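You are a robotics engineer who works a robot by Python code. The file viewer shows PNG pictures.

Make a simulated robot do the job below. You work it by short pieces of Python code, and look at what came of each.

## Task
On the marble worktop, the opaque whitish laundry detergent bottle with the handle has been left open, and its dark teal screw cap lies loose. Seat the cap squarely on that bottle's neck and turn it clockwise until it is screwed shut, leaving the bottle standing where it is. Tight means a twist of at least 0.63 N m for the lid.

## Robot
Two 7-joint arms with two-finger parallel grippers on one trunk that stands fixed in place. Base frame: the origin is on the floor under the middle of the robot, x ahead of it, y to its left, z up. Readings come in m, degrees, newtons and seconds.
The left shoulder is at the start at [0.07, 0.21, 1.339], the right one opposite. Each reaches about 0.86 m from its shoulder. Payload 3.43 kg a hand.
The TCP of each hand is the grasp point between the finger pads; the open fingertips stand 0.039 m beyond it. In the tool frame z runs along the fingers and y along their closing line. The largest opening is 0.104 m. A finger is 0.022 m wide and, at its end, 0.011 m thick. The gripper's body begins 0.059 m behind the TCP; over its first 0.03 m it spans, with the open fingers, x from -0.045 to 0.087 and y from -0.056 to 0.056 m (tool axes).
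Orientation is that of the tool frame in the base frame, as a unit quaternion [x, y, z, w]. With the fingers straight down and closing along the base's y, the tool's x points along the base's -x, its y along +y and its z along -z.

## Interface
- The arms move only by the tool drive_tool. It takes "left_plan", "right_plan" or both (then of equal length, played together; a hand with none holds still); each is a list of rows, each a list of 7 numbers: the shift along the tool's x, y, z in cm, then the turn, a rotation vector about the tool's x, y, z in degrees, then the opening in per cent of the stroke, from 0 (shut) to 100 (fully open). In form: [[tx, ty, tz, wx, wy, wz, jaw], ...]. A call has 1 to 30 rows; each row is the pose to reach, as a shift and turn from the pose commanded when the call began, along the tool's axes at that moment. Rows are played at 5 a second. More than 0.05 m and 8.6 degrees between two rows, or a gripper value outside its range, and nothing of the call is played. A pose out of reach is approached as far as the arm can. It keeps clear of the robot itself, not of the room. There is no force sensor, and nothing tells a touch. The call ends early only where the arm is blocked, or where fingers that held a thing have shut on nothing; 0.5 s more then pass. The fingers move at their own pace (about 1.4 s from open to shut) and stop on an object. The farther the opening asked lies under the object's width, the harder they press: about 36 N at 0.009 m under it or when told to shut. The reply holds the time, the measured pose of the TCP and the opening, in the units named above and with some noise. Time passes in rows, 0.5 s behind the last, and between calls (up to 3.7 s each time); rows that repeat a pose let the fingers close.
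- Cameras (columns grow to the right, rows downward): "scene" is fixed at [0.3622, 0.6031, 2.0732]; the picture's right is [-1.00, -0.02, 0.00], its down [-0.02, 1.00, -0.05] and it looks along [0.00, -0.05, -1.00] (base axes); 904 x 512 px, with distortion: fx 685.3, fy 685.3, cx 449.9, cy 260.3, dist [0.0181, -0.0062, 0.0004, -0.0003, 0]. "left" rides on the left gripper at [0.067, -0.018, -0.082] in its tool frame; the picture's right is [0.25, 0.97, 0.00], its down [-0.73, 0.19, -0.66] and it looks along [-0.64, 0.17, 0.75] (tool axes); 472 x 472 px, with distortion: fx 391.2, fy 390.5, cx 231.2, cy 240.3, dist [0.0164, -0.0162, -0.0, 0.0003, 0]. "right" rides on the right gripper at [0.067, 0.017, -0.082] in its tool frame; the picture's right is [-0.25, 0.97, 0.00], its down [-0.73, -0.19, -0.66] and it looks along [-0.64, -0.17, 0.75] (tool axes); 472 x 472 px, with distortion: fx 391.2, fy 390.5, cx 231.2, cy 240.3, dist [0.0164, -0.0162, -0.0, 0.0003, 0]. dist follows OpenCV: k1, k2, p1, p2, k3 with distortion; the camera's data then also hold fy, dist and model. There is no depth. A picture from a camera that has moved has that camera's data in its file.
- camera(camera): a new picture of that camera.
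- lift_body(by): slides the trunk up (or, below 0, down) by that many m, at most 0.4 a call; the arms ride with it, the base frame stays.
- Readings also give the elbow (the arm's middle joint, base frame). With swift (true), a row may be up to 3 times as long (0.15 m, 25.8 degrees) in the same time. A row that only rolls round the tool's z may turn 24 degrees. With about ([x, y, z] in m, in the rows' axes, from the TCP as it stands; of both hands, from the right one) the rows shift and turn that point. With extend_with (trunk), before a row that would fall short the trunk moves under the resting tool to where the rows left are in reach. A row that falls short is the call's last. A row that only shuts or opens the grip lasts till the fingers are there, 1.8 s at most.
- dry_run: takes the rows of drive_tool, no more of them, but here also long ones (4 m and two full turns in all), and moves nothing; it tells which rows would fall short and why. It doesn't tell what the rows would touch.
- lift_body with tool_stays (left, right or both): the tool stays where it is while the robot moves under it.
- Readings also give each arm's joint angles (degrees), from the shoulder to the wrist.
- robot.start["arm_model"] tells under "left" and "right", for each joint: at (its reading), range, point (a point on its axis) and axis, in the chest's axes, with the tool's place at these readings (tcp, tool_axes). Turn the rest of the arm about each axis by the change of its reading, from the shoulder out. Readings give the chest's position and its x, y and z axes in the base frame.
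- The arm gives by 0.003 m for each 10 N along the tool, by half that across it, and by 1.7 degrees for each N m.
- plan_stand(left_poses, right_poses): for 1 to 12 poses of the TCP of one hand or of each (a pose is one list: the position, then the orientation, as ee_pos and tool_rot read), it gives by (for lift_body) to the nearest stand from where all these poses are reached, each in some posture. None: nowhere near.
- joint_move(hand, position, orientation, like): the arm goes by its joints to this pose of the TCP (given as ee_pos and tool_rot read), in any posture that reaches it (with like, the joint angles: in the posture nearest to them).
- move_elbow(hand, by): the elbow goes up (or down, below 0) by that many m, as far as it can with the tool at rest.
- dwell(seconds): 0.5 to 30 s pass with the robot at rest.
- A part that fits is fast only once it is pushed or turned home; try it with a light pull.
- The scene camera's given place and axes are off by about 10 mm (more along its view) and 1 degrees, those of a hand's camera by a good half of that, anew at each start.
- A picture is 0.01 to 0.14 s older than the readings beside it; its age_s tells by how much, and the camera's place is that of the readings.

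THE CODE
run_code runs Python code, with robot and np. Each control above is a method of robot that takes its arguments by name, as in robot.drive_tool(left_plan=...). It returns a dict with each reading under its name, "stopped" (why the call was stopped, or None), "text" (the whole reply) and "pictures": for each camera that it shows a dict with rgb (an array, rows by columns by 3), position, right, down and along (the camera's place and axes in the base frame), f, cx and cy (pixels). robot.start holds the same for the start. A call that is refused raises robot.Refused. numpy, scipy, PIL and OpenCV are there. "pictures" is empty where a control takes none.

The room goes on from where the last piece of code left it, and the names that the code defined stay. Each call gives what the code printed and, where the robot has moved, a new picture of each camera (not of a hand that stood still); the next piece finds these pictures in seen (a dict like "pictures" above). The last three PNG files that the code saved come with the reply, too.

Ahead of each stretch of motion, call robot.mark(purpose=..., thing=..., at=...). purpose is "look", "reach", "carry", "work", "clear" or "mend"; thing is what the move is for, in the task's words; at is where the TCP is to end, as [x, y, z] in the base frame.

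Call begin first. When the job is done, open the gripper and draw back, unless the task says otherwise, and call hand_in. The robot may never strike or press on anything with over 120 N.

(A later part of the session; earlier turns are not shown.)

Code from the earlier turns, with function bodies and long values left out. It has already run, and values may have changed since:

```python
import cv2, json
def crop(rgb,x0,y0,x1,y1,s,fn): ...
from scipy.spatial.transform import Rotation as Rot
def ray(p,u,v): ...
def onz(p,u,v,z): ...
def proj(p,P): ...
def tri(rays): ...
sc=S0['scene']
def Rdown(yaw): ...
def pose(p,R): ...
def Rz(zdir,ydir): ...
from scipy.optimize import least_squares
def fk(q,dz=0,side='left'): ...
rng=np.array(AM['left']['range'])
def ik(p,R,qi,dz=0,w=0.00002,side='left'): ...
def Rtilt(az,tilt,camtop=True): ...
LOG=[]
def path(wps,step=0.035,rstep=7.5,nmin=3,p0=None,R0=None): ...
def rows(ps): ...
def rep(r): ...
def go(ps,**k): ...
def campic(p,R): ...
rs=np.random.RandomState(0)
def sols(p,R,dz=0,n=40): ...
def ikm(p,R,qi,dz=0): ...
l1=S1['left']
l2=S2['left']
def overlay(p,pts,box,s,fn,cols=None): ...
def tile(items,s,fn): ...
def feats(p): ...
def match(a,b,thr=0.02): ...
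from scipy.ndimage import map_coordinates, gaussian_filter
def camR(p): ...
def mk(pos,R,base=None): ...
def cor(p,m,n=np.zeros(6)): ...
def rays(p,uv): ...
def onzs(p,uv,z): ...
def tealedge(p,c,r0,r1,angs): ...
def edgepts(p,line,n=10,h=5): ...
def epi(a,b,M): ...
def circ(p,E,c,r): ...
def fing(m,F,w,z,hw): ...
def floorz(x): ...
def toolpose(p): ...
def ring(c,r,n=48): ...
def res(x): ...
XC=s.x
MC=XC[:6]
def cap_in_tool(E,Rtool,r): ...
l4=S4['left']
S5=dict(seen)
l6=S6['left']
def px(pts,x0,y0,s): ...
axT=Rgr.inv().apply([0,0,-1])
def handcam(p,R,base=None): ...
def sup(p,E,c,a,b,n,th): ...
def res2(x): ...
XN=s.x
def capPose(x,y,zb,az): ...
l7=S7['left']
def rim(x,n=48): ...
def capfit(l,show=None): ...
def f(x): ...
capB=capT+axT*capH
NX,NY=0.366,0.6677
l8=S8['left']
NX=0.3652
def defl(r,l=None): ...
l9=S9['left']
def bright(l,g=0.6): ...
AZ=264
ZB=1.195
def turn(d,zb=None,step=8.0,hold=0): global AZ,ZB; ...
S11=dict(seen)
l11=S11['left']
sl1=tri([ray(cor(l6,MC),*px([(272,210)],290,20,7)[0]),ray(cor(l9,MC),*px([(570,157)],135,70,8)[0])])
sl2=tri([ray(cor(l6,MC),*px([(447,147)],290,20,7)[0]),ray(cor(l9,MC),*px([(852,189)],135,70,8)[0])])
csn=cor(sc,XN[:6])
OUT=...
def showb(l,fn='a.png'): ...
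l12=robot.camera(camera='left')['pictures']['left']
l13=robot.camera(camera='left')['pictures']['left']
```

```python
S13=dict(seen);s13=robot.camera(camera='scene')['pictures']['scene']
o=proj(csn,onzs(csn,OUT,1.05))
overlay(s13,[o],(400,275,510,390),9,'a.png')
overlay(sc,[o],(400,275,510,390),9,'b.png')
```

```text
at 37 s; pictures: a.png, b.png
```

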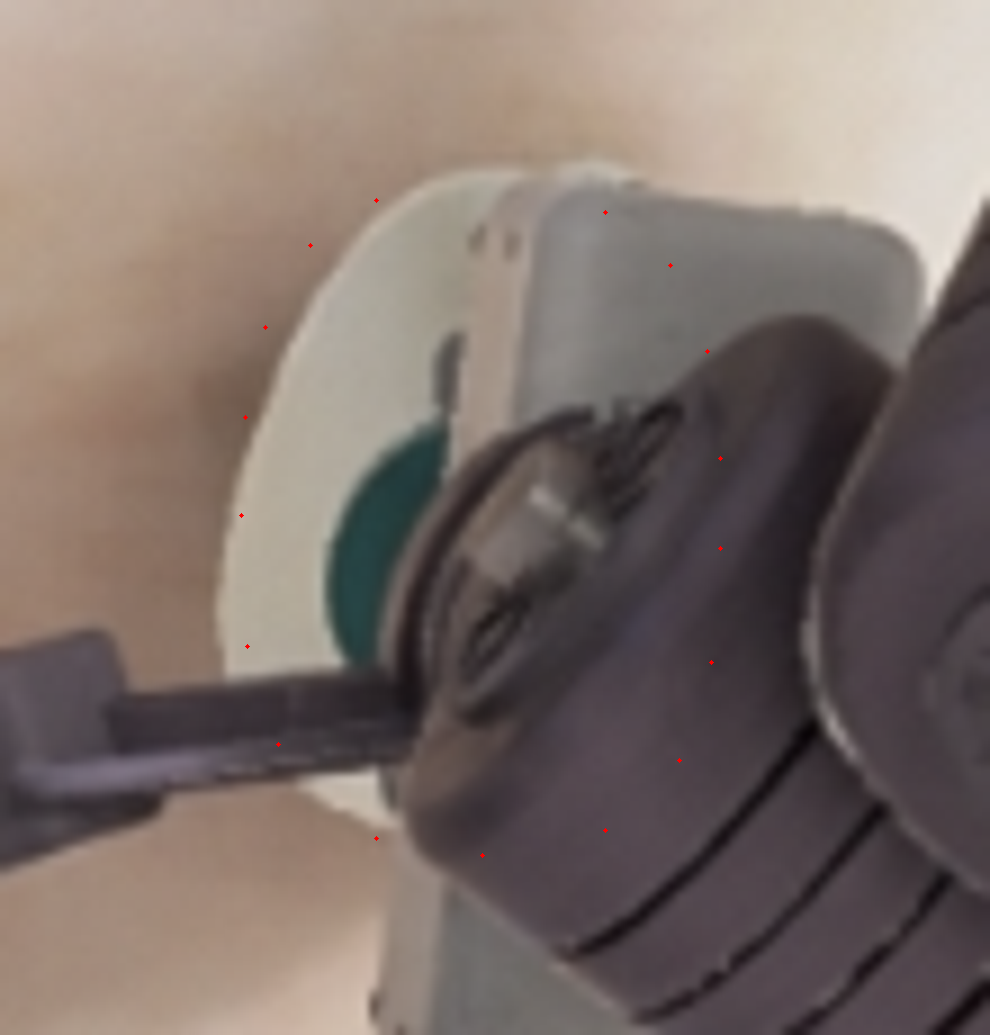

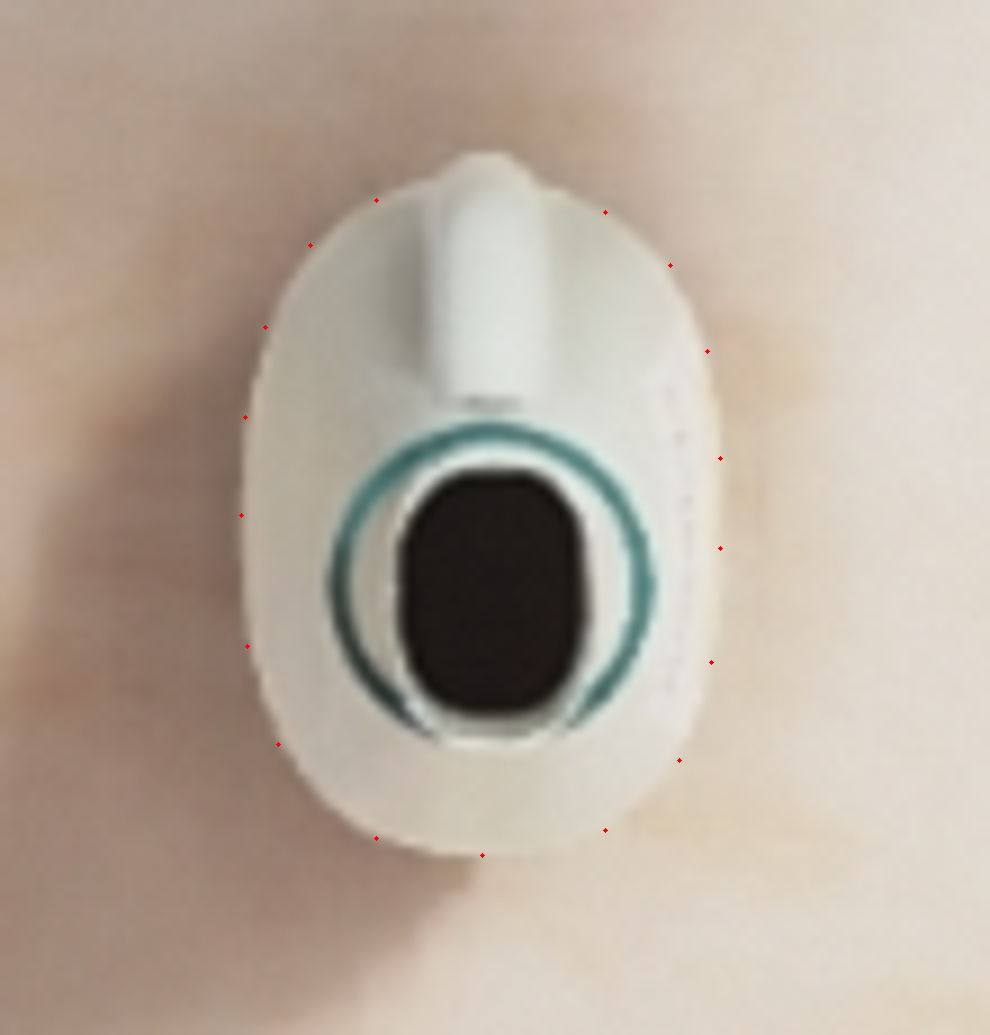

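```python
def avgpic(cam,n=6):
    ps=[robot.camera(camera=cam)['pictures'][cam] for i in range(n)]
    d=dict(ps[-1]);d['rgb']=np.mean([np.asarray(p['rgb'],float) for p in ps],0);return d
s13=avgpic('scene');l13=avgpic('left')
def bodyedge(p,c,angs,guess,h=2.5):
    a=np.asarray(p['rgb']).astype(float);g=gaussian_filter(a.mean(2),0.4);out=[]
    for t,r in zip(np.radians(angs),guess):
        rr=np.arange(r-h,r+h,0.05);u=c[0]+rr*np.cos(t);v=c[1]+rr*np.sin(t)
        i=np.argmax(np.abs(np.gradient(map_coordinates(g,[v,u],order=3))));out.append((u[i],v[i]))
    return np.array(out)
def refine(p,pts,c,h=2.0):
    d=pts-c;return bodyedge(p,c,np.degrees(np.arctan2(d[:,1],d[:,0])),np.linalg.norm(d,axis=1),h)
cB=np.array([453,332.])
O0=refine(sc,OUT,cB)
O1=refine(s13,px([(490,170),(440,177),(390,205),(345,250),(305,310),(270,380),(243,460),(226,540),(218,610),(224,665),(315,793),(370,820)],400,275,9),cB)
ZW=1.03
k0=least_squares(lambda x:sup(csn,O0,np.r_[x[:2],ZW],*x[2:6]),[.365,.667,.04,.057,2.5,0],x_scale='jac',loss='soft_l1',f_scale=.3);print(k0.x.round(4),k0.fun.round(2))
k1=least_squares(lambda x:sup(csn,O1,np.r_[x[:2],ZW],*k0.x[2:5],x[2]),[.365,.667,-.3],x_scale='jac');print(k1.x.round(4),np.degrees(k1.x[2]-k0.x[5]),k1.fun.round(2))
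Cs=refine(s13,px([(420,432),(380,460),(350,500),(331,550),(326,595),(335,640)],400,275,9),np.array([454,340.]))
k2=least_squares(lambda x:circ(csn,Cs,np.r_[x,1.229],XC[9]),[.365,.667],x_scale=1e-3);print(k2.x.round(4),k2.fun.round(2),XN[6:8])
for c,r in LOG[-6:]: print(np.degrees(Rot.from_quat(r['left_tool_rot']).apply(-axT)[:2]).round(2),(np.array(r['left_ee_pos'])+Rot.from_quat(r['left_tool_rot']).apply(capB)).round(4),r['chest axes'][2],r['right_ee_pos'])
# how far can the right fingertips get toward the handle?
best=[]
for i in range(12):
    qi=rs.uniform(rng[:,0],rng[:,1])
    def f(x):
        p,R,_=fk(x[:7],x[7],'right');return p+R.apply([0,0,.039])-[0.345,0.61,1.13]
    k=least_squares(f,np.r_[qi,-.2],bounds=(np.r_[rng[:,0],-.4],np.r_[rng[:,1],.1]),x_scale=np.r_[[50]*7,.2]);best.append((np.linalg.norm(k.fun),k.x.round(2).tolist(),k.fun.round(3)))
print(sorted(best,key=lambda b:b[0])[:2])
```

```text
[0.365  0.6675 0.0402 0.0564 2.5061 0.0136] [ 0.09  0.06 -0.26 -0.06  0.34 -0.11  0.01 -0.1   0.25 -0.51  0.08  0.16 -0.02 -0.01 -0.11  0.08 -0.02]
[ 0.3643  0.6638 -0.352 ] -20.94545798646116 [-0.56 -0.06  0.22  0.14  0.06  0.03  0.15 -0.13  0.16 -0.1  -1.46  1.08]
[0.3649 0.6645] [ 0.56 -0.41 -0.2  -0.16  0.18  0.19] [0.3648456  0.66707712]
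[ 0.2  -0.08] [0.3648 0.6668 1.2202] [0.0032, 0.0027, 1.0] [0.4464, 0.0067, 1.4933]
[ 0.11 -0.31] [0.3634 0.6661 1.2024] [0.0025, 0.0022, 1.0] [0.4471, 0.0065, 1.4936]
[-0.03 -0.47] [0.3638 0.6665 1.2031] [0.0016, 0.0011, 1.0] [0.4469, 0.006, 1.4934]
[-0.07 -0.43] [0.3634 0.6644 1.203 ] [0.0017, 0.0007, 1.0] [0.4449, 0.005, 1.4922]
[ 0.26 -0.13] [0.3624 0.6653 1.2006] [0.0017, 0.0009, 1.0] [0.445, 0.0055, 1.4921]
[-0.05 -0.32] [0.3642 0.6642 1.2   ] [0.0018, 0.0005, 1.0] [0.4451, 0.005, 1.4922]
[(np.float64(0.11436813336573347), [60.34, -23.0, -90.02, 72.78, 0.04, -5.78, -34.33, -0.05], array([-0.   , -0.114,  0.   ])), (np.float64(0.11436813448017843), [60.35, -23.0, -90.02, 72.78, 0.04, -5.79, 15.85, -0.05], array([-0.   , -0.114, -0.   ]))]
at 37 s; pictures: none, as the robot has not moved
```

```python
def work(d,dz=0,n=None,pre=3,dxy=None,hold=0):
    """press dz further (with flex compensation), then turn d deg clockwise"""
    global AZ,ZB,NX,NY
    ps=[];dx,dy=(0.12*dz,0.28*dz) if dxy is None else dxy
    if dz or dxy is not None: ps+=[(*capPose(NX+dx*i/pre,NY+dy*i/pre,ZB-dz*i/pre,AZ),0) for i in range(1,pre+1)]
    NX+=dx;NY+=dy;ZB-=dz
    if d:
        n=n or max(1,int(np.ceil(abs(d)/1.0)))
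        ps+=[(*capPose(NX,NY,ZB,AZ-d*i/n),0) for i in range(1,n+1)]
    ps+=[ps[-1]]*hold
    robot.mark(purpose='work',thing='dark teal screw cap',at=[float(x) for x in ps[-1][0]])
    r=go(ps);AZ-=d;defl(r);print('turned',264-AZ,'chest tilt',r['chest axes'][2],'cap',(np.array(r['left_ee_pos'])+Rot.from_quat(r['left_tool_rot']).apply(capB)).round(4));return r
R14=work(3,0.006)
l14=avgpic('left',3);s14=avgpic('scene',3)
tile([(l13,(110,0,340,300)),(l14,(110,0,340,300))],3,'a.png')
```

```text
t 38.2 stopped None pos [0.3603 0.6666 1.2385] err mm [-2.4 -3.5 13.9] rot err [ 0.59 -0.28  0.22] w 0.0452 q [-33.2, 135.9, -50.8, 83.1, 15.5, 39.8, -63.3] elbow [0.218, 0.4746, 1.6293] chest [0.0021, -0.0007, 1.4391]
fk err mm [2.4 2.3 9.3] fk rot [ 0.44 -0.21  0.23]
turned 275 chest tilt [0.0002, -0.0012, 1.0] cap [0.3637 0.6662 1.1999]
at 38 s; pictures: scene, left, a.png
```

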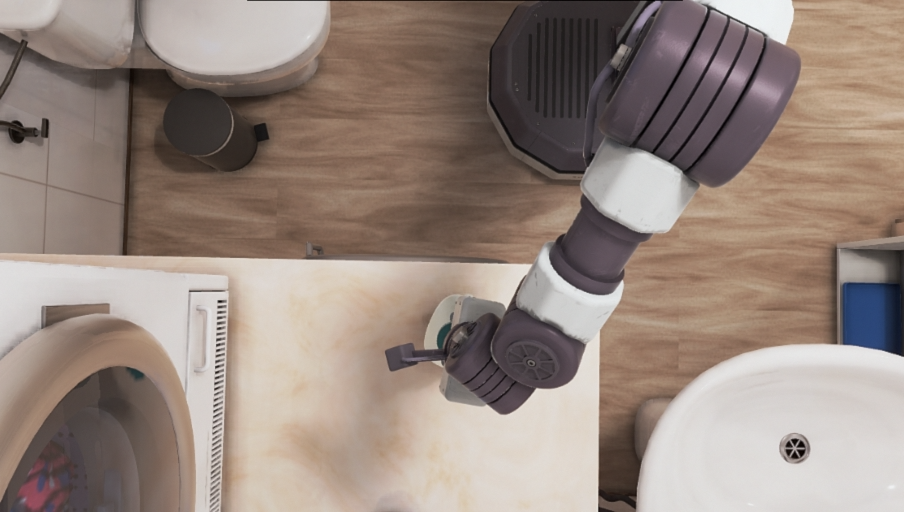

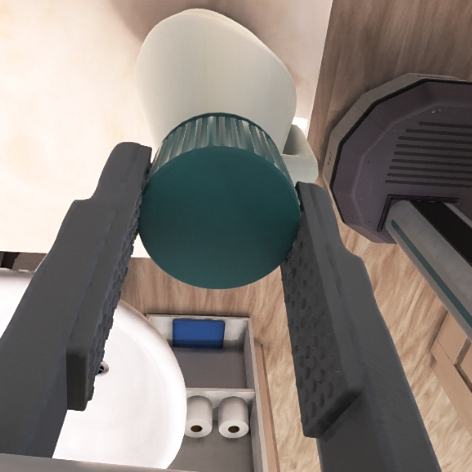

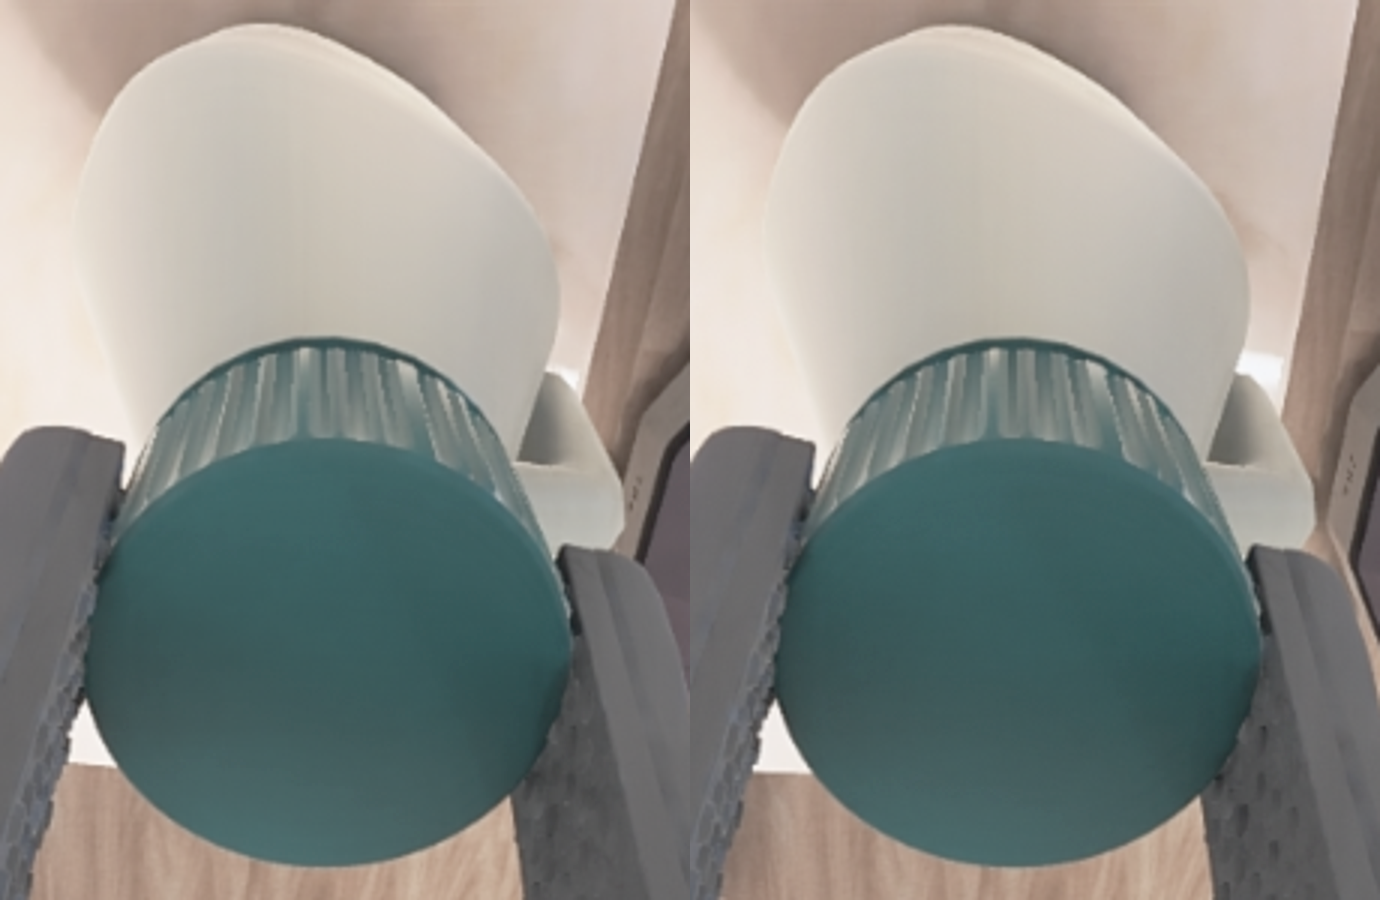

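```python
def bfit(s,pts):
    O=refine(s,pts,cB,2.5)
    k=least_squares(lambda x:sup(csn,O,np.r_[x[:2],ZW],*k0.x[2:5],x[2]),[.365,.667,-.3],x_scale='jac',loss='soft_l1',f_scale=.2)
    return k.x[:2].round(4),np.degrees(k.x[2]-k0.x[5]).round(1),k.fun.round(2)
print(bfit(s13,O1[:10]),bfit(s14,O1[:10]))
for s_ in (s13,s14):
    Cc=refine(s_,Cs,np.array([454,340.]));k=least_squares(lambda x:circ(csn,Cc,np.r_[x,1.229],XC[9]),[.365,.667],x_scale=1e-3);print(k.x.round(4),k.fun.round(2))
for l in (l8,l9,l11,l12,l13,l14):
    p,R=toolpose(l);print(np.degrees(R.apply(-axT)[:2]).round(2),(p+R.apply(capB)).round(4))
print('grasp axis by cam',np.degrees(toolpose(l4)[1].apply(-axT)[:2]).round(2))
tile([(s13,(400,275,510,390)),(s14,(400,275,510,390))],6,'a.png')
d=np.clip(128+3*(l14['rgb']-l13['rgb']),0,255).astype(np.uint8);crop(d,60,0,380,320,3,'b.png')
```

```text
(array([0.3647, 0.6646]), np.float64(-19.6), array([-0.22,  0.09,  0.17, -0.03, -0.12, -0.08,  0.18, -0.05,  0.19, -0.17])) (array([0.3637, 0.6648]), np.float64(-22.7), array([-0.05, -0.01,  0.18, -0.  , -0.12,  0.03, -0.16,  0.03,  0.23, -0.1 ]))
[0.3649 0.6645] [ 0.56 -0.41 -0.2  -0.16  0.18  0.19]
[0.3643 0.6657] [-0.09  0.14  0.02 -0.01 -0.2   0.14]
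[0.09 0.  ] [0.3644 0.6662 1.2198]
[ 0.13 -0.25] [0.3624 0.6663 1.2013]
[-0.1  -0.34] [0.362  0.6653 1.2016]
[ 0.26 -0.15] [0.3627 0.6652 1.2011]
[-0.18 -0.41] [0.3633 0.6631 1.2008]
[-0.01 -0.48] [0.3626 0.6642 1.2012]
grasp axis by cam [0.01 0.02]
at 38 s; pictures: a.png, b.png
```

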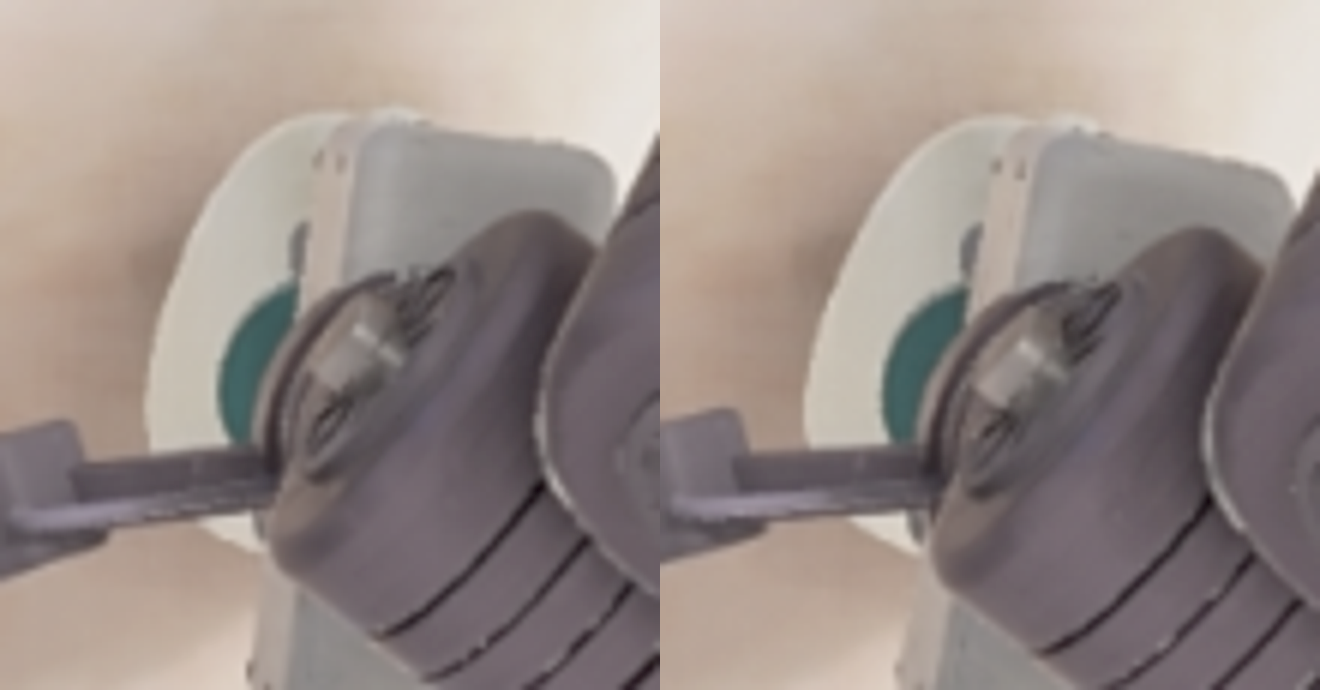

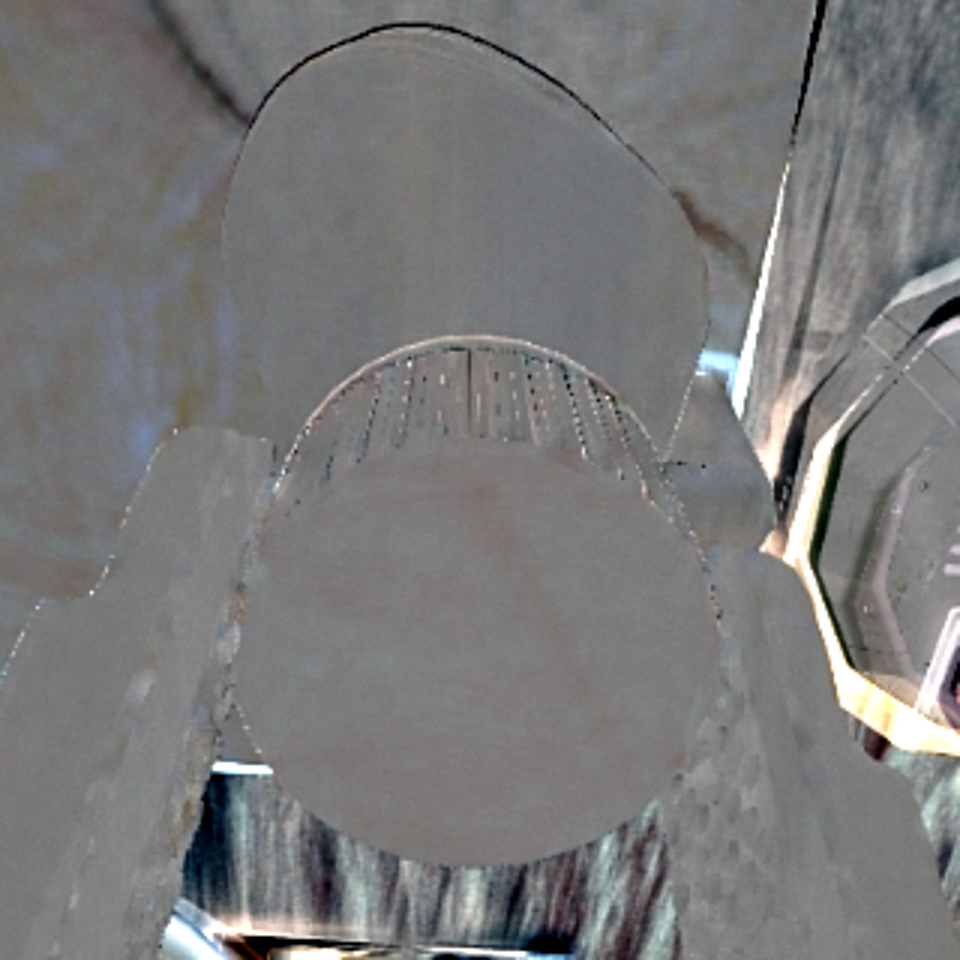

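```python
def gray(l):
    g=np.asarray(l['rgb'],float).mean(2);g=np.log(g+20);return gaussian_filter(g,0.8)-gaussian_filter(g,4)
FG=np.zeros((472,472),np.uint8)
cv2.fillPoly(FG,[np.array([(0,320),(60,195),(110,135),(125,20),(190,0),(310,30),(335,170),(375,250),(452,472),(295,472),(275,285),(220,302),(140,275),(100,410),(95,455),(230,472),(0,472)])],1)
def relpose(a,b,mask=FG):
    ca,cb=cor(a,MC),cor(b,MC);ga,gb=gray(a),gray(b)
    vv,uu=np.mgrid[6:466:2,6:466:2];ok=cv2.dilate(mask,np.ones((15,15)))[vv,uu]==0
    uv=np.c_[uu[ok],vv[ok]].astype(float)
    X=onzs(ca,uv,0.883);top=(X[:,1]>0.549)&(X[:,0]>0.105)
    X0=onzs(ca,uv,0.0);Xb=onzs(ca,uv,0.27);base=np.linalg.norm(Xb[:,:2]-[0,-0.0],axis=1)<0.3
    Xs=onzs(ca,uv,0.8);sink=(Xs[:,0]<0.03)&(Xs[:,0]>-0.6)&(Xs[:,1]>0.69)
    X=np.where(top[:,None],X,np.where(base[:,None],Xb,np.where(sink[:,None],Xs,X0)))
    keep=(rays(ca,uv)[:,2]<-0.6);X=X[keep];uv=uv[keep]
    ia=map_coordinates(ga,[uv[:,1],uv[:,0]],order=1)
    u0=proj(cb,X);ins=(u0.min(1)>8)&(u0.max(1)<463);ins[ins]&=cv2.dilate(mask,np.ones((15,15)))[u0[ins,1].astype(int),u0[ins,0].astype(int)]==0
    X=X[ins];ia=ia[ins]
    def cam(x): return mk(cb['position']+x[:3],Rot.from_rotvec(x[3:])*camR(cb))
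    def f(x):
        u=proj(cam(x),X);return map_coordinates(gb,[u[:,1],u[:,0]],order=1)-ia
    k=least_squares(f,np.zeros(6),x_scale=1e-3,diff_step=None,jac=lambda x:np.stack([(f(x+e)-f(x-e))/6e-4 for e in np.eye(6)*3e-4],1),loss='cauchy',f_scale=.01,max_nfev=15)
    c=cam(k.x);dR=camR(c)*camR(ca).inv()
    pa,Ra=toolpose(a);cap=pa+Ra.apply(capB);cap2=c['position']+dR.apply(cap-ca['position'])
    dv=dR.apply([0,0,1])[:2]
    print('top shift mm',((cap2-cap)*1000).round(2),'lean change deg',np.degrees(dv).round(3),'yaw',np.degrees(dR.as_rotvec()[2]).round(2),'base shift mm',(((cap2-cap)[:2]-dv*0.317)*1000).round(2))
relpose(l13,l14)
```

```text
top shift mm [-0.21  0.98  0.02] lean change deg [-0.027 -0.03 ] yaw -3.21 base shift mm [-0.06  1.15]
at 38 s; pictures: none, as the robot has not moved
```

```python
def botrot(a,b):
    # turn of the bottle relative to the hand, from the handle's and the body's edges
    ga,gb=gray(a),gray(b);out=[]
    for (x0,y0,x1,y1) in ((283,148,300,160),(195,118,250,143),(185,3,225,16),(135,55,150,100),(290,85,302,112),(190,282,250,294)):
        vv,uu=np.mgrid[y0:y1,x0:x1];ia=ga[vv,uu].ravel();ia=(ia-ia.mean())/ia.std()
        def f(x):
            ib=map_coordinates(gb,[vv.ravel()+x[1],uu.ravel()+x[0]],order=3);return np.r_[(ib-ib.mean())/ib.std()-ia,x*.5]
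        out.append(least_squares(f,[0.01,0.01],diff_step=None).x.round(2).tolist())
    print('px shift: handle, ribs, base, left, right, cap top',out)
R15=work(2)
l15=avgpic('left',3);s15=avgpic('scene',3)
relpose(l14,l15);botrot(l13,l14);botrot(l14,l15)
```

```text
t 39.0 stopped None pos [0.3595 0.6666 1.2389] err mm [-3.2 -3.7 14.3] rot err [ 0.5  -0.41  0.25] w 0.0448 q [-33.3, 135.8, -51.0, 82.8, 16.2, 40.2, -65.0] elbow [0.2164, 0.4752, 1.6284] chest [0.0022, -0.0002, 1.4391]
fk err mm [2.4 2.  9.6] fk rot [ 0.4  -0.35  0.17]
turned 277 chest tilt [0.0003, -0.0009, 1.0] cap [0.363  0.6661 1.2003]
top shift mm [-0.23  1.17  0.14] lean change deg [-0.01  -0.087] yaw -2.78 base shift mm [-0.17  1.65]
px shift: handle, ribs, base, left, right, cap top [[0.09, 0.12], [-0.23, 0.15], [0.15, 0.59], [0.38, 1.58], [0.17, -0.6], [-0.25, 0.07]]
px shift: handle, ribs, base, left, right, cap top [[0.17, 0.08], [-0.13, 0.02], [0.28, 0.2], [0.17, 0.67], [0.06, -0.56], [-0.66, 0.02]]
at 39 s; pictures: scene
```

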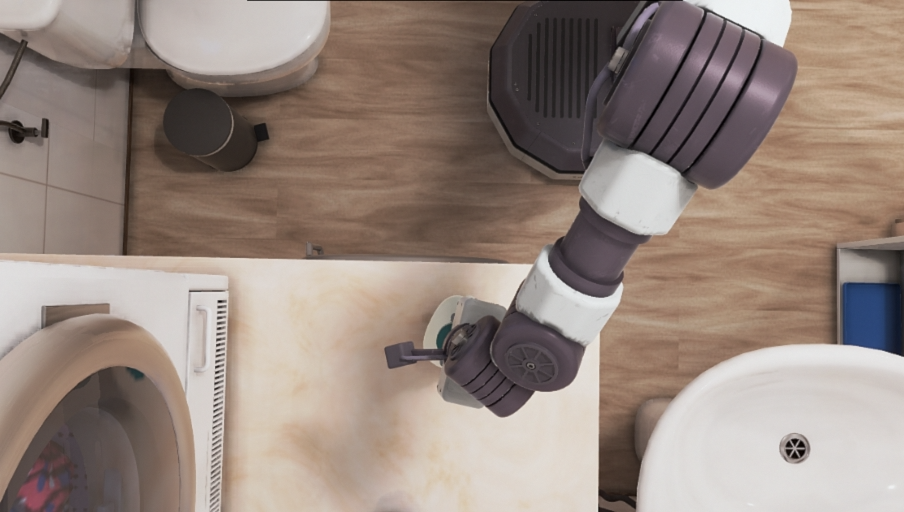

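```python
print(np.degrees((camR(l15)*camR(l14).inv()).as_rotvec()),l15['position'],l14['position'])
print(bfit(s14,O1[:10]),bfit(s15,O1[:10]))
for s_ in (s13,s14,s15):
    Cc=refine(s_,Cs,np.array([454,340.]));k=least_squares(lambda x:circ(csn,Cc,np.r_[x,1.229],XC[9]),[.365,.667],x_scale=1e-3);print(k.x.round(4),k.fun.round(2))
def lkpose(a,b,mask=FG,fn=None):
    ca,cb=cor(a,MC),cor(b,MC)
    ga,gb=[np.clip(128+gray(l)*1200,0,255).astype(np.uint8) for l in (a,b)]
    m=(cv2.dilate(mask,np.ones((25,25)))==0).astype(np.uint8);m[:12]=0;m[-12:]=0;m[:,:12]=0;m[:,-12:]=0
    uv=cv2.goodFeaturesToTrack(ga,400,0.01,7,mask=m)[:,0].astype(float)
    X=onzs(ca,uv,0.883);top=(X[:,1]>0.555)&(X[:,0]>0.115)
    X0=onzs(ca,uv,0.0);Xb=onzs(ca,uv,0.25);base=np.linalg.norm(Xb[:,:2]-[0,-0.0],axis=1)<0.32
    Xs=onzs(ca,uv,0.8);sink=(Xs[:,0]<0.05)&(Xs[:,0]>-0.6)&(Xs[:,1]>0.66)
    X=np.where(top[:,None],X,np.where(base[:,None],Xb,X0));keep=(X0[:,0]>-0.75)&~(sink&~top)
    X=X[keep];uv=uv[keep];top=top[keep];base=base[keep]
    u0=proj(cb,X).astype(np.float32)
    u1,st,er=cv2.calcOpticalFlowPyrLK(ga,gb,uv.astype(np.float32),u0.copy(),winSize=(15,15),maxLevel=1,flags=cv2.OPTFLOW_USE_INITIAL_FLOW)
    ok=(st[:,0]==1)&(np.linalg.norm(u1-u0,axis=1)<3.5);X=X[ok];u1=u1[ok];u0=u0[ok]
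    def cam(x): return mk(cb['position']+x[:3],Rot.from_rotvec(x[3:])*camR(cb))
    k=least_squares(lambda x:np.r_[(proj(cam(x),X)-u1).ravel()/.2,x[:3]/.002,x[3:]/.003],np.zeros(6)+1e-5,x_scale=1e-3,loss='cauchy')
    c=cam(k.x);dR=camR(c)*camR(ca).inv();pa,Ra=toolpose(a);cap=pa+Ra.apply(capB);cap2=c['position']+dR.apply(cap-ca['position']);dv=dR.apply([0,0,1])[:2]
    print('n',len(X),top[ok].sum(),'med res',np.median(np.abs(k.fun[:-6]))*.2,'top shift mm',((cap2-cap)*1000).round(2),'lean',np.degrees(dv).round(3),'yaw',np.degrees(dR.as_rotvec()[2]).round(2),'base shift mm',(((cap2-cap)[:2]-dv*0.317)*1000).round(2))
    if fn: overlay(b,[u1,proj(c,X)],(0,0,472,472),2,fn)
lkpose(l13,l14);lkpose(l14,l15,fn='a.png')
```

```text
[ 0.05108668 -0.0472044  -1.85004361] [0.4152 0.6715 1.3308] [0.4147 0.6715 1.3315]
(array([0.3637, 0.6648]), np.float64(-22.7), array([-0.05, -0.01,  0.18, -0.  , -0.12,  0.03, -0.16,  0.03,  0.23, -0.1 ])) (array([0.364, 0.666]), np.float64(-24.9), array([-0.06, -0.06,  0.08,  0.01, -0.1 ,  0.08,  0.21, -0.24,  0.54, -0.47]))
[0.3649 0.6645] [ 0.56 -0.41 -0.2  -0.16  0.18  0.19]
[0.3643 0.6657] [-0.09  0.14  0.02 -0.01 -0.2   0.14]
[0.3648 0.6664] [-0.    0.18 -0.2  -0.12  0.16 -0.  ]
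n 142 0 med res 0.1395003096112788 top shift mm [-1.14  1.94 -0.35] lean [-0.063  0.012] yaw -3.21 base shift mm [-0.79  1.87]
n 34 1 med res 0.13031380029491402 top shift mm [ 0.96  0.99 -0.93] lean [ 0.037 -0.073] yaw -2.76 base shift mm [0.76 1.39]
at 39 s; pictures: a.png
```

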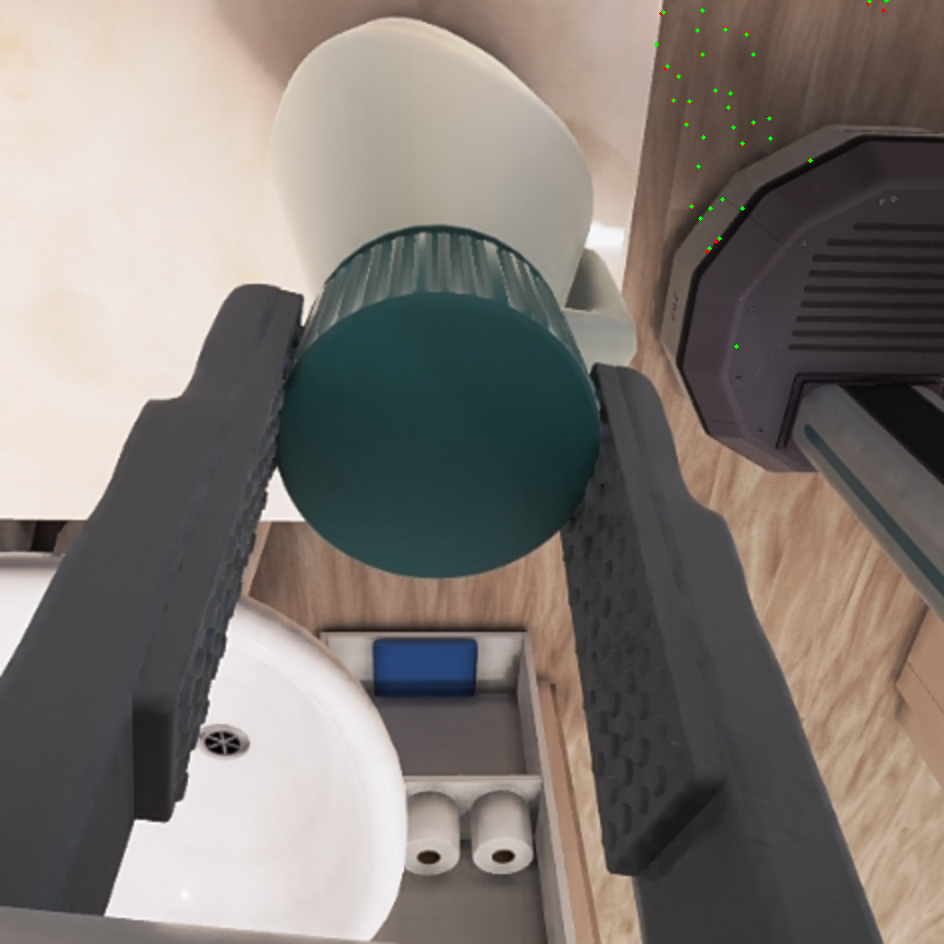

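```python
l15b=avgpic('left',3)
print(l15b['age_s'],l15['age_s'],l14['age_s'],l13['age_s'],np.abs(l15b['rgb']-l15['rgb']).mean(),np.degrees((camR(l15b)*camR(l15).inv()).as_rotvec()))
def edgeyaw(l,mask=FG,verbose=True):
    c=cor(l,MC);g=gaussian_filter(np.asarray(l['rgb'],float).mean(2),.6);md=cv2.dilate(mask,np.ones((5,5)));out=[]
    for name,P0,dv in (('front',np.array([0.115,0.555,.883]),np.array([1.,0,0])),('side',np.array([0.113,0.56,.883]),np.array([0,1.,0]))):
        nv=np.array([-dv[1],dv[0],0]);pts=[]
        for s_ in np.arange(0.005,0.6,0.004):
            rr=np.arange(-.012,.012,.0001);P_=P0+dv*s_+rr[:,None]*nv
            if ((P_-c['position'])@c['along']).min()<0.1: continue
            u=proj(c,P_)
            if u.min()<3 or u.max()>468 or md[u[:,1].astype(int),u[:,0].astype(int)].any(): continue
            gr=np.abs(np.gradient(map_coordinates(g,[u[:,1],u[:,0]],order=1)));gr=gaussian_filter(gr,6);i=np.argmax(gr)
            if gr[i]>0.5 and 5<i<len(rr)-5: pts.append((s_,rr[i]))
        if len(pts)>10:
            pts=np.array(pts);k=least_squares(lambda x:(x[0]+x[1]*(pts[:,0]-pts[:,0].mean())-pts[:,1])/.0002,[np.median(pts[:,1]),0.001],loss='cauchy',x_scale=1e-3)
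            out.append((name,len(pts),round(float(np.ptp(pts[:,0])),2),'true-minus-read yaw',round(float(-np.degrees(k.x[1])),2),'off mm',round(float(k.x[0])*1000,1),'res',round(float(np.median(np.abs(k.fun))*.2),2)))
    return out
for n_,l in (('l1',l1),('l2',l2),('l5',S5['left']),('l7',l7),('l8',l8),('l9',l9),('l11',l11),('l12',l12),('S13',S13['left']),('l13',l13),('l14',l14),('l15',l15),('l15b',l15b)): print(n_,edgeyaw(l))
```

```text
0.109 0.109 0.113 0.12 0.9195174598614703 [0. 0. 0.]
l1 [('front', 17, 0.45, 'true-minus-read yaw', -0.1, 'off mm', -0.0, 'res', 0.2)]
l2 []
l5 []
l7 [('side', 97, 0.38, 'true-minus-read yaw', -0.2, 'off mm', 3.1, 'res', 0.14)]
l8 [('side', 64, 0.25, 'true-minus-read yaw', -0.05, 'off mm', 1.8, 'res', 0.08)]
l9 [('side', 59, 0.23, 'true-minus-read yaw', -0.1, 'off mm', 2.1, 'res', 0.08)]
l11 [('front', 26, 0.1, 'true-minus-read yaw', 1.54, 'off mm', -2.9, 'res', 0.04)]
l12 [('front', 37, 0.14, 'true-minus-read yaw', 1.13, 'off mm', -2.5, 'res', 0.07), ('side', 17, 0.06, 'true-minus-read yaw', 1.16, 'off mm', 4.4, 'res', 0.05)]
S13 []
l13 []
l14 []
l15 []
l15b []
at 39 s; pictures: none, as the robot has not moved
```

```python
FG2=np.zeros((472,472),np.uint8)
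cv2.fillPoly(FG2,[np.array([(0,320),(65,195),(115,138),(130,60),(150,0),(260,0),(300,80),(322,180),(372,255),(445,472),(305,472),(280,275),(220,293),(143,262),(90,412),(70,412),(60,455),(230,472),(0,472)])],1)
def edgeyaw(l,mask=FG2,fn=None):
    c=cor(l,MC);g=gaussian_filter(np.asarray(l['rgb'],float).mean(2),.6);md=cv2.dilate(mask,np.ones((5,5)));out=[];U=[]
    for name,P0,dv in (('front',np.array([0.12,0.555,.883]),np.array([1.,0,0])),('side',np.array([0.111,0.565,.883]),np.array([0,1.,0]))):
        nv=np.array([-dv[1],dv[0],0]);pts=[];sg=1 if name=='front' else -1
        for s_ in np.arange(0.005,0.55,0.003):
            rr=np.arange(-.02,.02,.0001);P_=P0+dv*s_+rr[:,None]*nv
            if ((P_-c['position'])@c['along']).min()<0.15: continue
            u=proj(c,P_)
            if u.min()<1 or u.max()>470: continue
            gr=sg*gaussian_filter(np.gradient(map_coordinates(g,[u[:,1],u[:,0]],order=1)),5);i=np.argmax(gr)
            if gr[i]>0.5 and 5<i<len(rr)-5 and not md[int(u[i,1]),int(u[i,0])]: pts.append((s_,rr[i]));U.append(u[i])
        if len(pts)>10:
            pts=np.array(pts);from scipy.stats import theilslopes
            sl=theilslopes(pts[:,1],pts[:,0])[0];sm=pts[:,0].mean()
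            k=least_squares(lambda x:(x[0]+x[1]*(pts[:,0]-sm)-pts[:,1])/.0002,[np.median(pts[:,1]-sl*(pts[:,0]-sm))+1e-6,sl+1e-6],loss='cauchy',x_scale=1e-3)
            s0=(np.array([0.364,0.666,.883])-P0)@dv
            out.append((name,len(pts),round(float(np.ptp(pts[:,0])),2),'yaw',round(float(-np.degrees(k.x[1])),2),'off',round(float(k.x[0]+k.x[1]*(s0-sm))*1000,1),'res',round(float(np.median(np.abs(k.fun))*.2),2)))
    if fn: overlay(l,[U],(0,0,472,472),2,fn)
    return out
for n_,l in (('l1',l1),('l2',l2),('l5',S5['left']),('l7',l7),('l8',l8),('l9',l9),('l11',l11),('l12',l12),('S13',S13['left']),('l13',l13),('l14',l14),('l15',l15),('l15b',l15b)): print(n_,edgeyaw(l,fn='a.png' if n_=='l13' else None))
```

```text
l1 [('front', 18, 0.41, 'yaw', 0.05, 'off', 0.5, 'res', 0.96)]
l2 [('front', 23, 0.2, 'yaw', 0.02, 'off', -1.1, 'res', 0.11)]
l5 [('front', 19, 0.05, 'yaw', -23.14, 'off', 10.7, 'res', 2.19)]
l7 [('side', 115, 0.34, 'yaw', -0.21, 'off', 0.1, 'res', 0.22)]
l8 [('side', 89, 0.26, 'yaw', -0.05, 'off', -0.3, 'res', 0.12)]
l9 [('side', 83, 0.25, 'yaw', -0.11, 'off', -0.0, 'res', 0.11)]
l11 [('front', 29, 0.08, 'yaw', 1.53, 'off', 0.4, 'res', 0.05)]
l12 [('front', 57, 0.17, 'yaw', 1.08, 'off', 0.6, 'res', 0.08), ('side', 26, 0.08, 'yaw', 1.15, 'off', 2.2, 'res', 0.08)]
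S13 [('front', 34, 0.1, 'yaw', 0.86, 'off', -0.1, 'res', 0.11), ('side', 14, 0.04, 'yaw', -0.15, 'off', -3.1, 'res', 0.16)]
l13 [('front', 34, 0.1, 'yaw', 0.86, 'off', -0.1, 'res', 0.1), ('side', 14, 0.04, 'yaw', -0.15, 'off', -3.1, 'res', 0.16)]
l14 [('front', 35, 0.1, 'yaw', 0.84, 'off', 0.3, 'res', 0.1), ('side', 12, 0.03, 'yaw', -1.37, 'off', -6.2, 'res', 0.09)]
l15 [('front', 44, 0.16, 'yaw', -0.06, 'off', 1.0, 'res', 0.12)]
l15b [('front', 44, 0.16, 'yaw', -0.06, 'off', 1.0, 'res', 0.12)]
at 39 s; pictures: a.png
```

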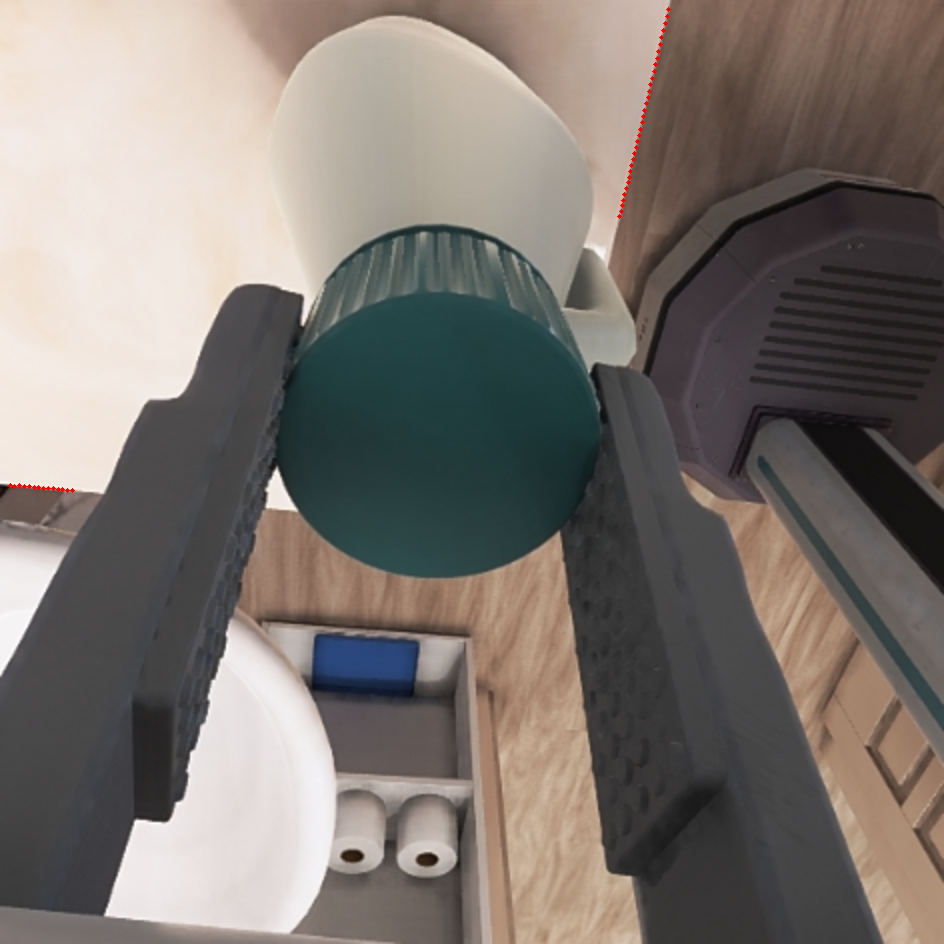

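```python
R16=work(0,0,dxy=(-0.0018,0.0005),pre=2,hold=1)
l16=avgpic('left',3);relpose(l15,l16);print(edgeyaw(l16))
```

```text
t 39.7 stopped None pos [0.3593 0.6668 1.2389] err mm [-1.6 -4.  14.3] rot err [ 0.39 -0.4   0.13] w 0.0448 q [-33.1, 135.7, -51.2, 82.8, 16.3, 40.3, -65.1] elbow [0.2159, 0.4728, 1.6271] chest [0.0004, -0.0014, 1.439]
fk err mm [3.2 1.9 9.9] fk rot [ 0.29 -0.42  0.16]
turned 277 chest tilt [0.0009, -0.0011, 1.0] cap [0.3628 0.6662 1.2003]
top shift mm [-0.18  0.05 -0.41] lean change deg [-0.087  0.149] yaw -0.11 base shift mm [ 0.3  -0.78]
[('front', 44, 0.16, 'yaw', -0.05, 'off', 1.4, 'res', 0.09)]
at 40 s; pictures: scene
```

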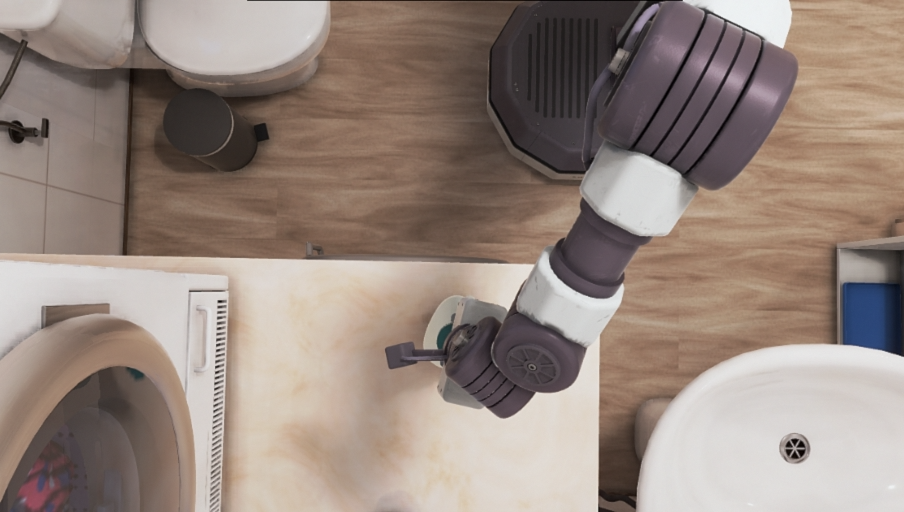

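```python
R17=work(2,0,dxy=(-0.0003,0),pre=1,n=3,hold=1)
l17=avgpic('left',3);relpose(l16,l17);print(edgeyaw(l17));botrot(l16,l17)
```

```text
t 40.9 stopped None pos [0.3592 0.6669 1.2389] err mm [-1.4 -4.  14.3] rot err [ 0.03 -0.48  0.61] w 0.0448 q [-33.3, 135.4, -51.3, 82.2, 16.9, 41.0, -66.3] elbow [0.2151, 0.4757, 1.6258] chest [0.0007, -0.0015, 1.439]
fk err mm [3.  2.3 9.5] fk rot [ 0.04 -0.4   0.64]
turned 279 chest tilt [0.0011, -0.0011, 1.0] cap [0.3627 0.666  1.2004]
top shift mm [-0.24 -0.05  0.19] lean change deg [0.036 0.225] yaw -1.13 base shift mm [-0.44 -1.29]
[('front', 41, 0.15, 'yaw', 0.4, 'off', -1.3, 'res', 0.12)]
px shift: handle, ribs, base, left, right, cap top [[-0.4, -1.08], [-0.47, -0.11], [-1.18, -0.18], [-1.12, 0.16], [-0.74, -1.64], [0.61, -0.07]]
at 41 s; pictures: scene
```

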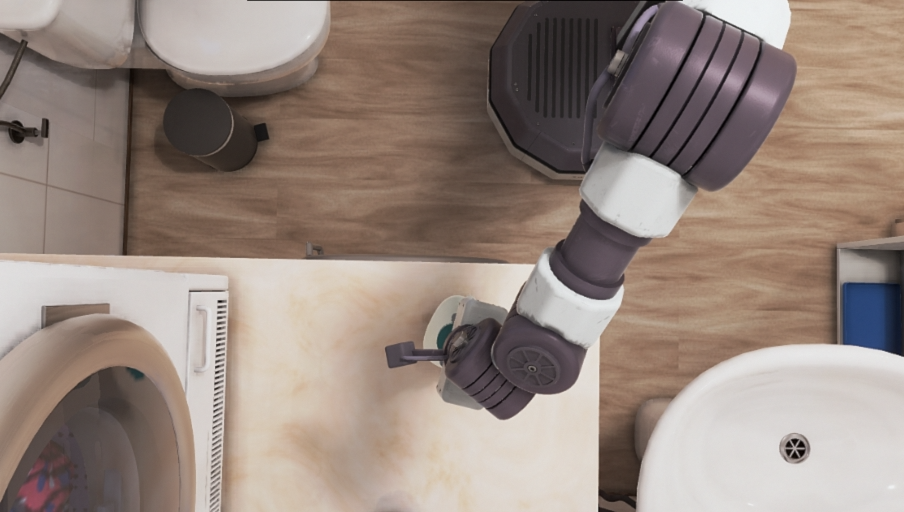

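```python
s17=avgpic('scene',3)
R18=work(3,0,n=4,hold=1)
l18=avgpic('left',3);s18=avgpic('scene',3);relpose(l17,l18);print(edgeyaw(l18));botrot(l17,l18)
def bfit(s,x0):
    # silhouette of the body's visible side in the scene picture
    for it in range(3):
        t=np.radians(np.linspace(-75,15,25));a,b,k=k0.x[2:5];th=x0[2]
        d=np.stack([a*np.sign(np.cos(t))*np.abs(np.cos(t))**(2/k),b*np.sign(np.sin(t))*np.abs(np.sin(t))**(2/k)],1)@np.array([[np.cos(th),np.sin(th)],[-np.sin(th),np.cos(th)]])
        O=refine(s,proj(csn,np.c_[d+x0[:2],np.full(len(t),ZW)]),cB,2.0)
        kk=least_squares(lambda x:sup(csn,O,np.r_[x[:2],ZW],*k0.x[2:5],x[2]),x0,x_scale='jac',loss='soft_l1',f_scale=.2);x0=kk.x
    return x0[:2].round(4),np.degrees(x0[2]-k0.x[5]).round(1),np.abs(kk.fun).mean().round(2)
for s_ in (s13,s14,s15,s17,s18): print(bfit(s_,np.array([.364,.666,-.4])))
tile([(l16,(110,0,340,300)),(l18,(110,0,340,300))],3,'a.png')
```

```text
t 41.9 stopped None pos [0.3599 0.6672 1.2391] err mm [-0.8 -3.8 14.5] rot err [-0.29 -0.24  0.67] w 0.0452 q [-33.8, 135.1, -51.4, 81.2, 17.9, 42.1, -68.6] elbow [0.2151, 0.4739, 1.6241] chest [0.0005, -0.0019, 1.439]
fk err mm [3.  3.  9.4] fk rot [-0.15 -0.31  0.67]
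turned 282 chest tilt [0.0009, -0.0014, 1.0] cap [0.3632 0.6659 1.2005]
top shift mm [-0.6   0.1  -0.17] lean change deg [0.026 0.275] yaw -2.96 base shift mm [-0.74 -1.42]
[('front', 44, 0.16, 'yaw', 0.3, 'off', 1.4, 'res', 0.12)]
px shift: handle, ribs, base, left, right, cap top [[-0.6, -0.62], [-0.42, 0.06], [-1.26, -0.06], [-1.1, -0.51], [-0.67, -4.22], [-0.38, 0.14]]
(array([0.3647, 0.6647]), np.float64(-19.0), np.float64(0.21))
(array([0.3638, 0.6652]), np.float64(-21.9), np.float64(0.14))
(array([0.3642, 0.6664]), np.float64(-24.7), np.float64(0.12))
(array([0.3641, 0.6664]), np.float64(-24.7), np.float64(0.13))
(array([0.3639, 0.6664]), np.float64(-26.9), np.float64(0.15))
at 42 s; pictures: scene, a.png
```

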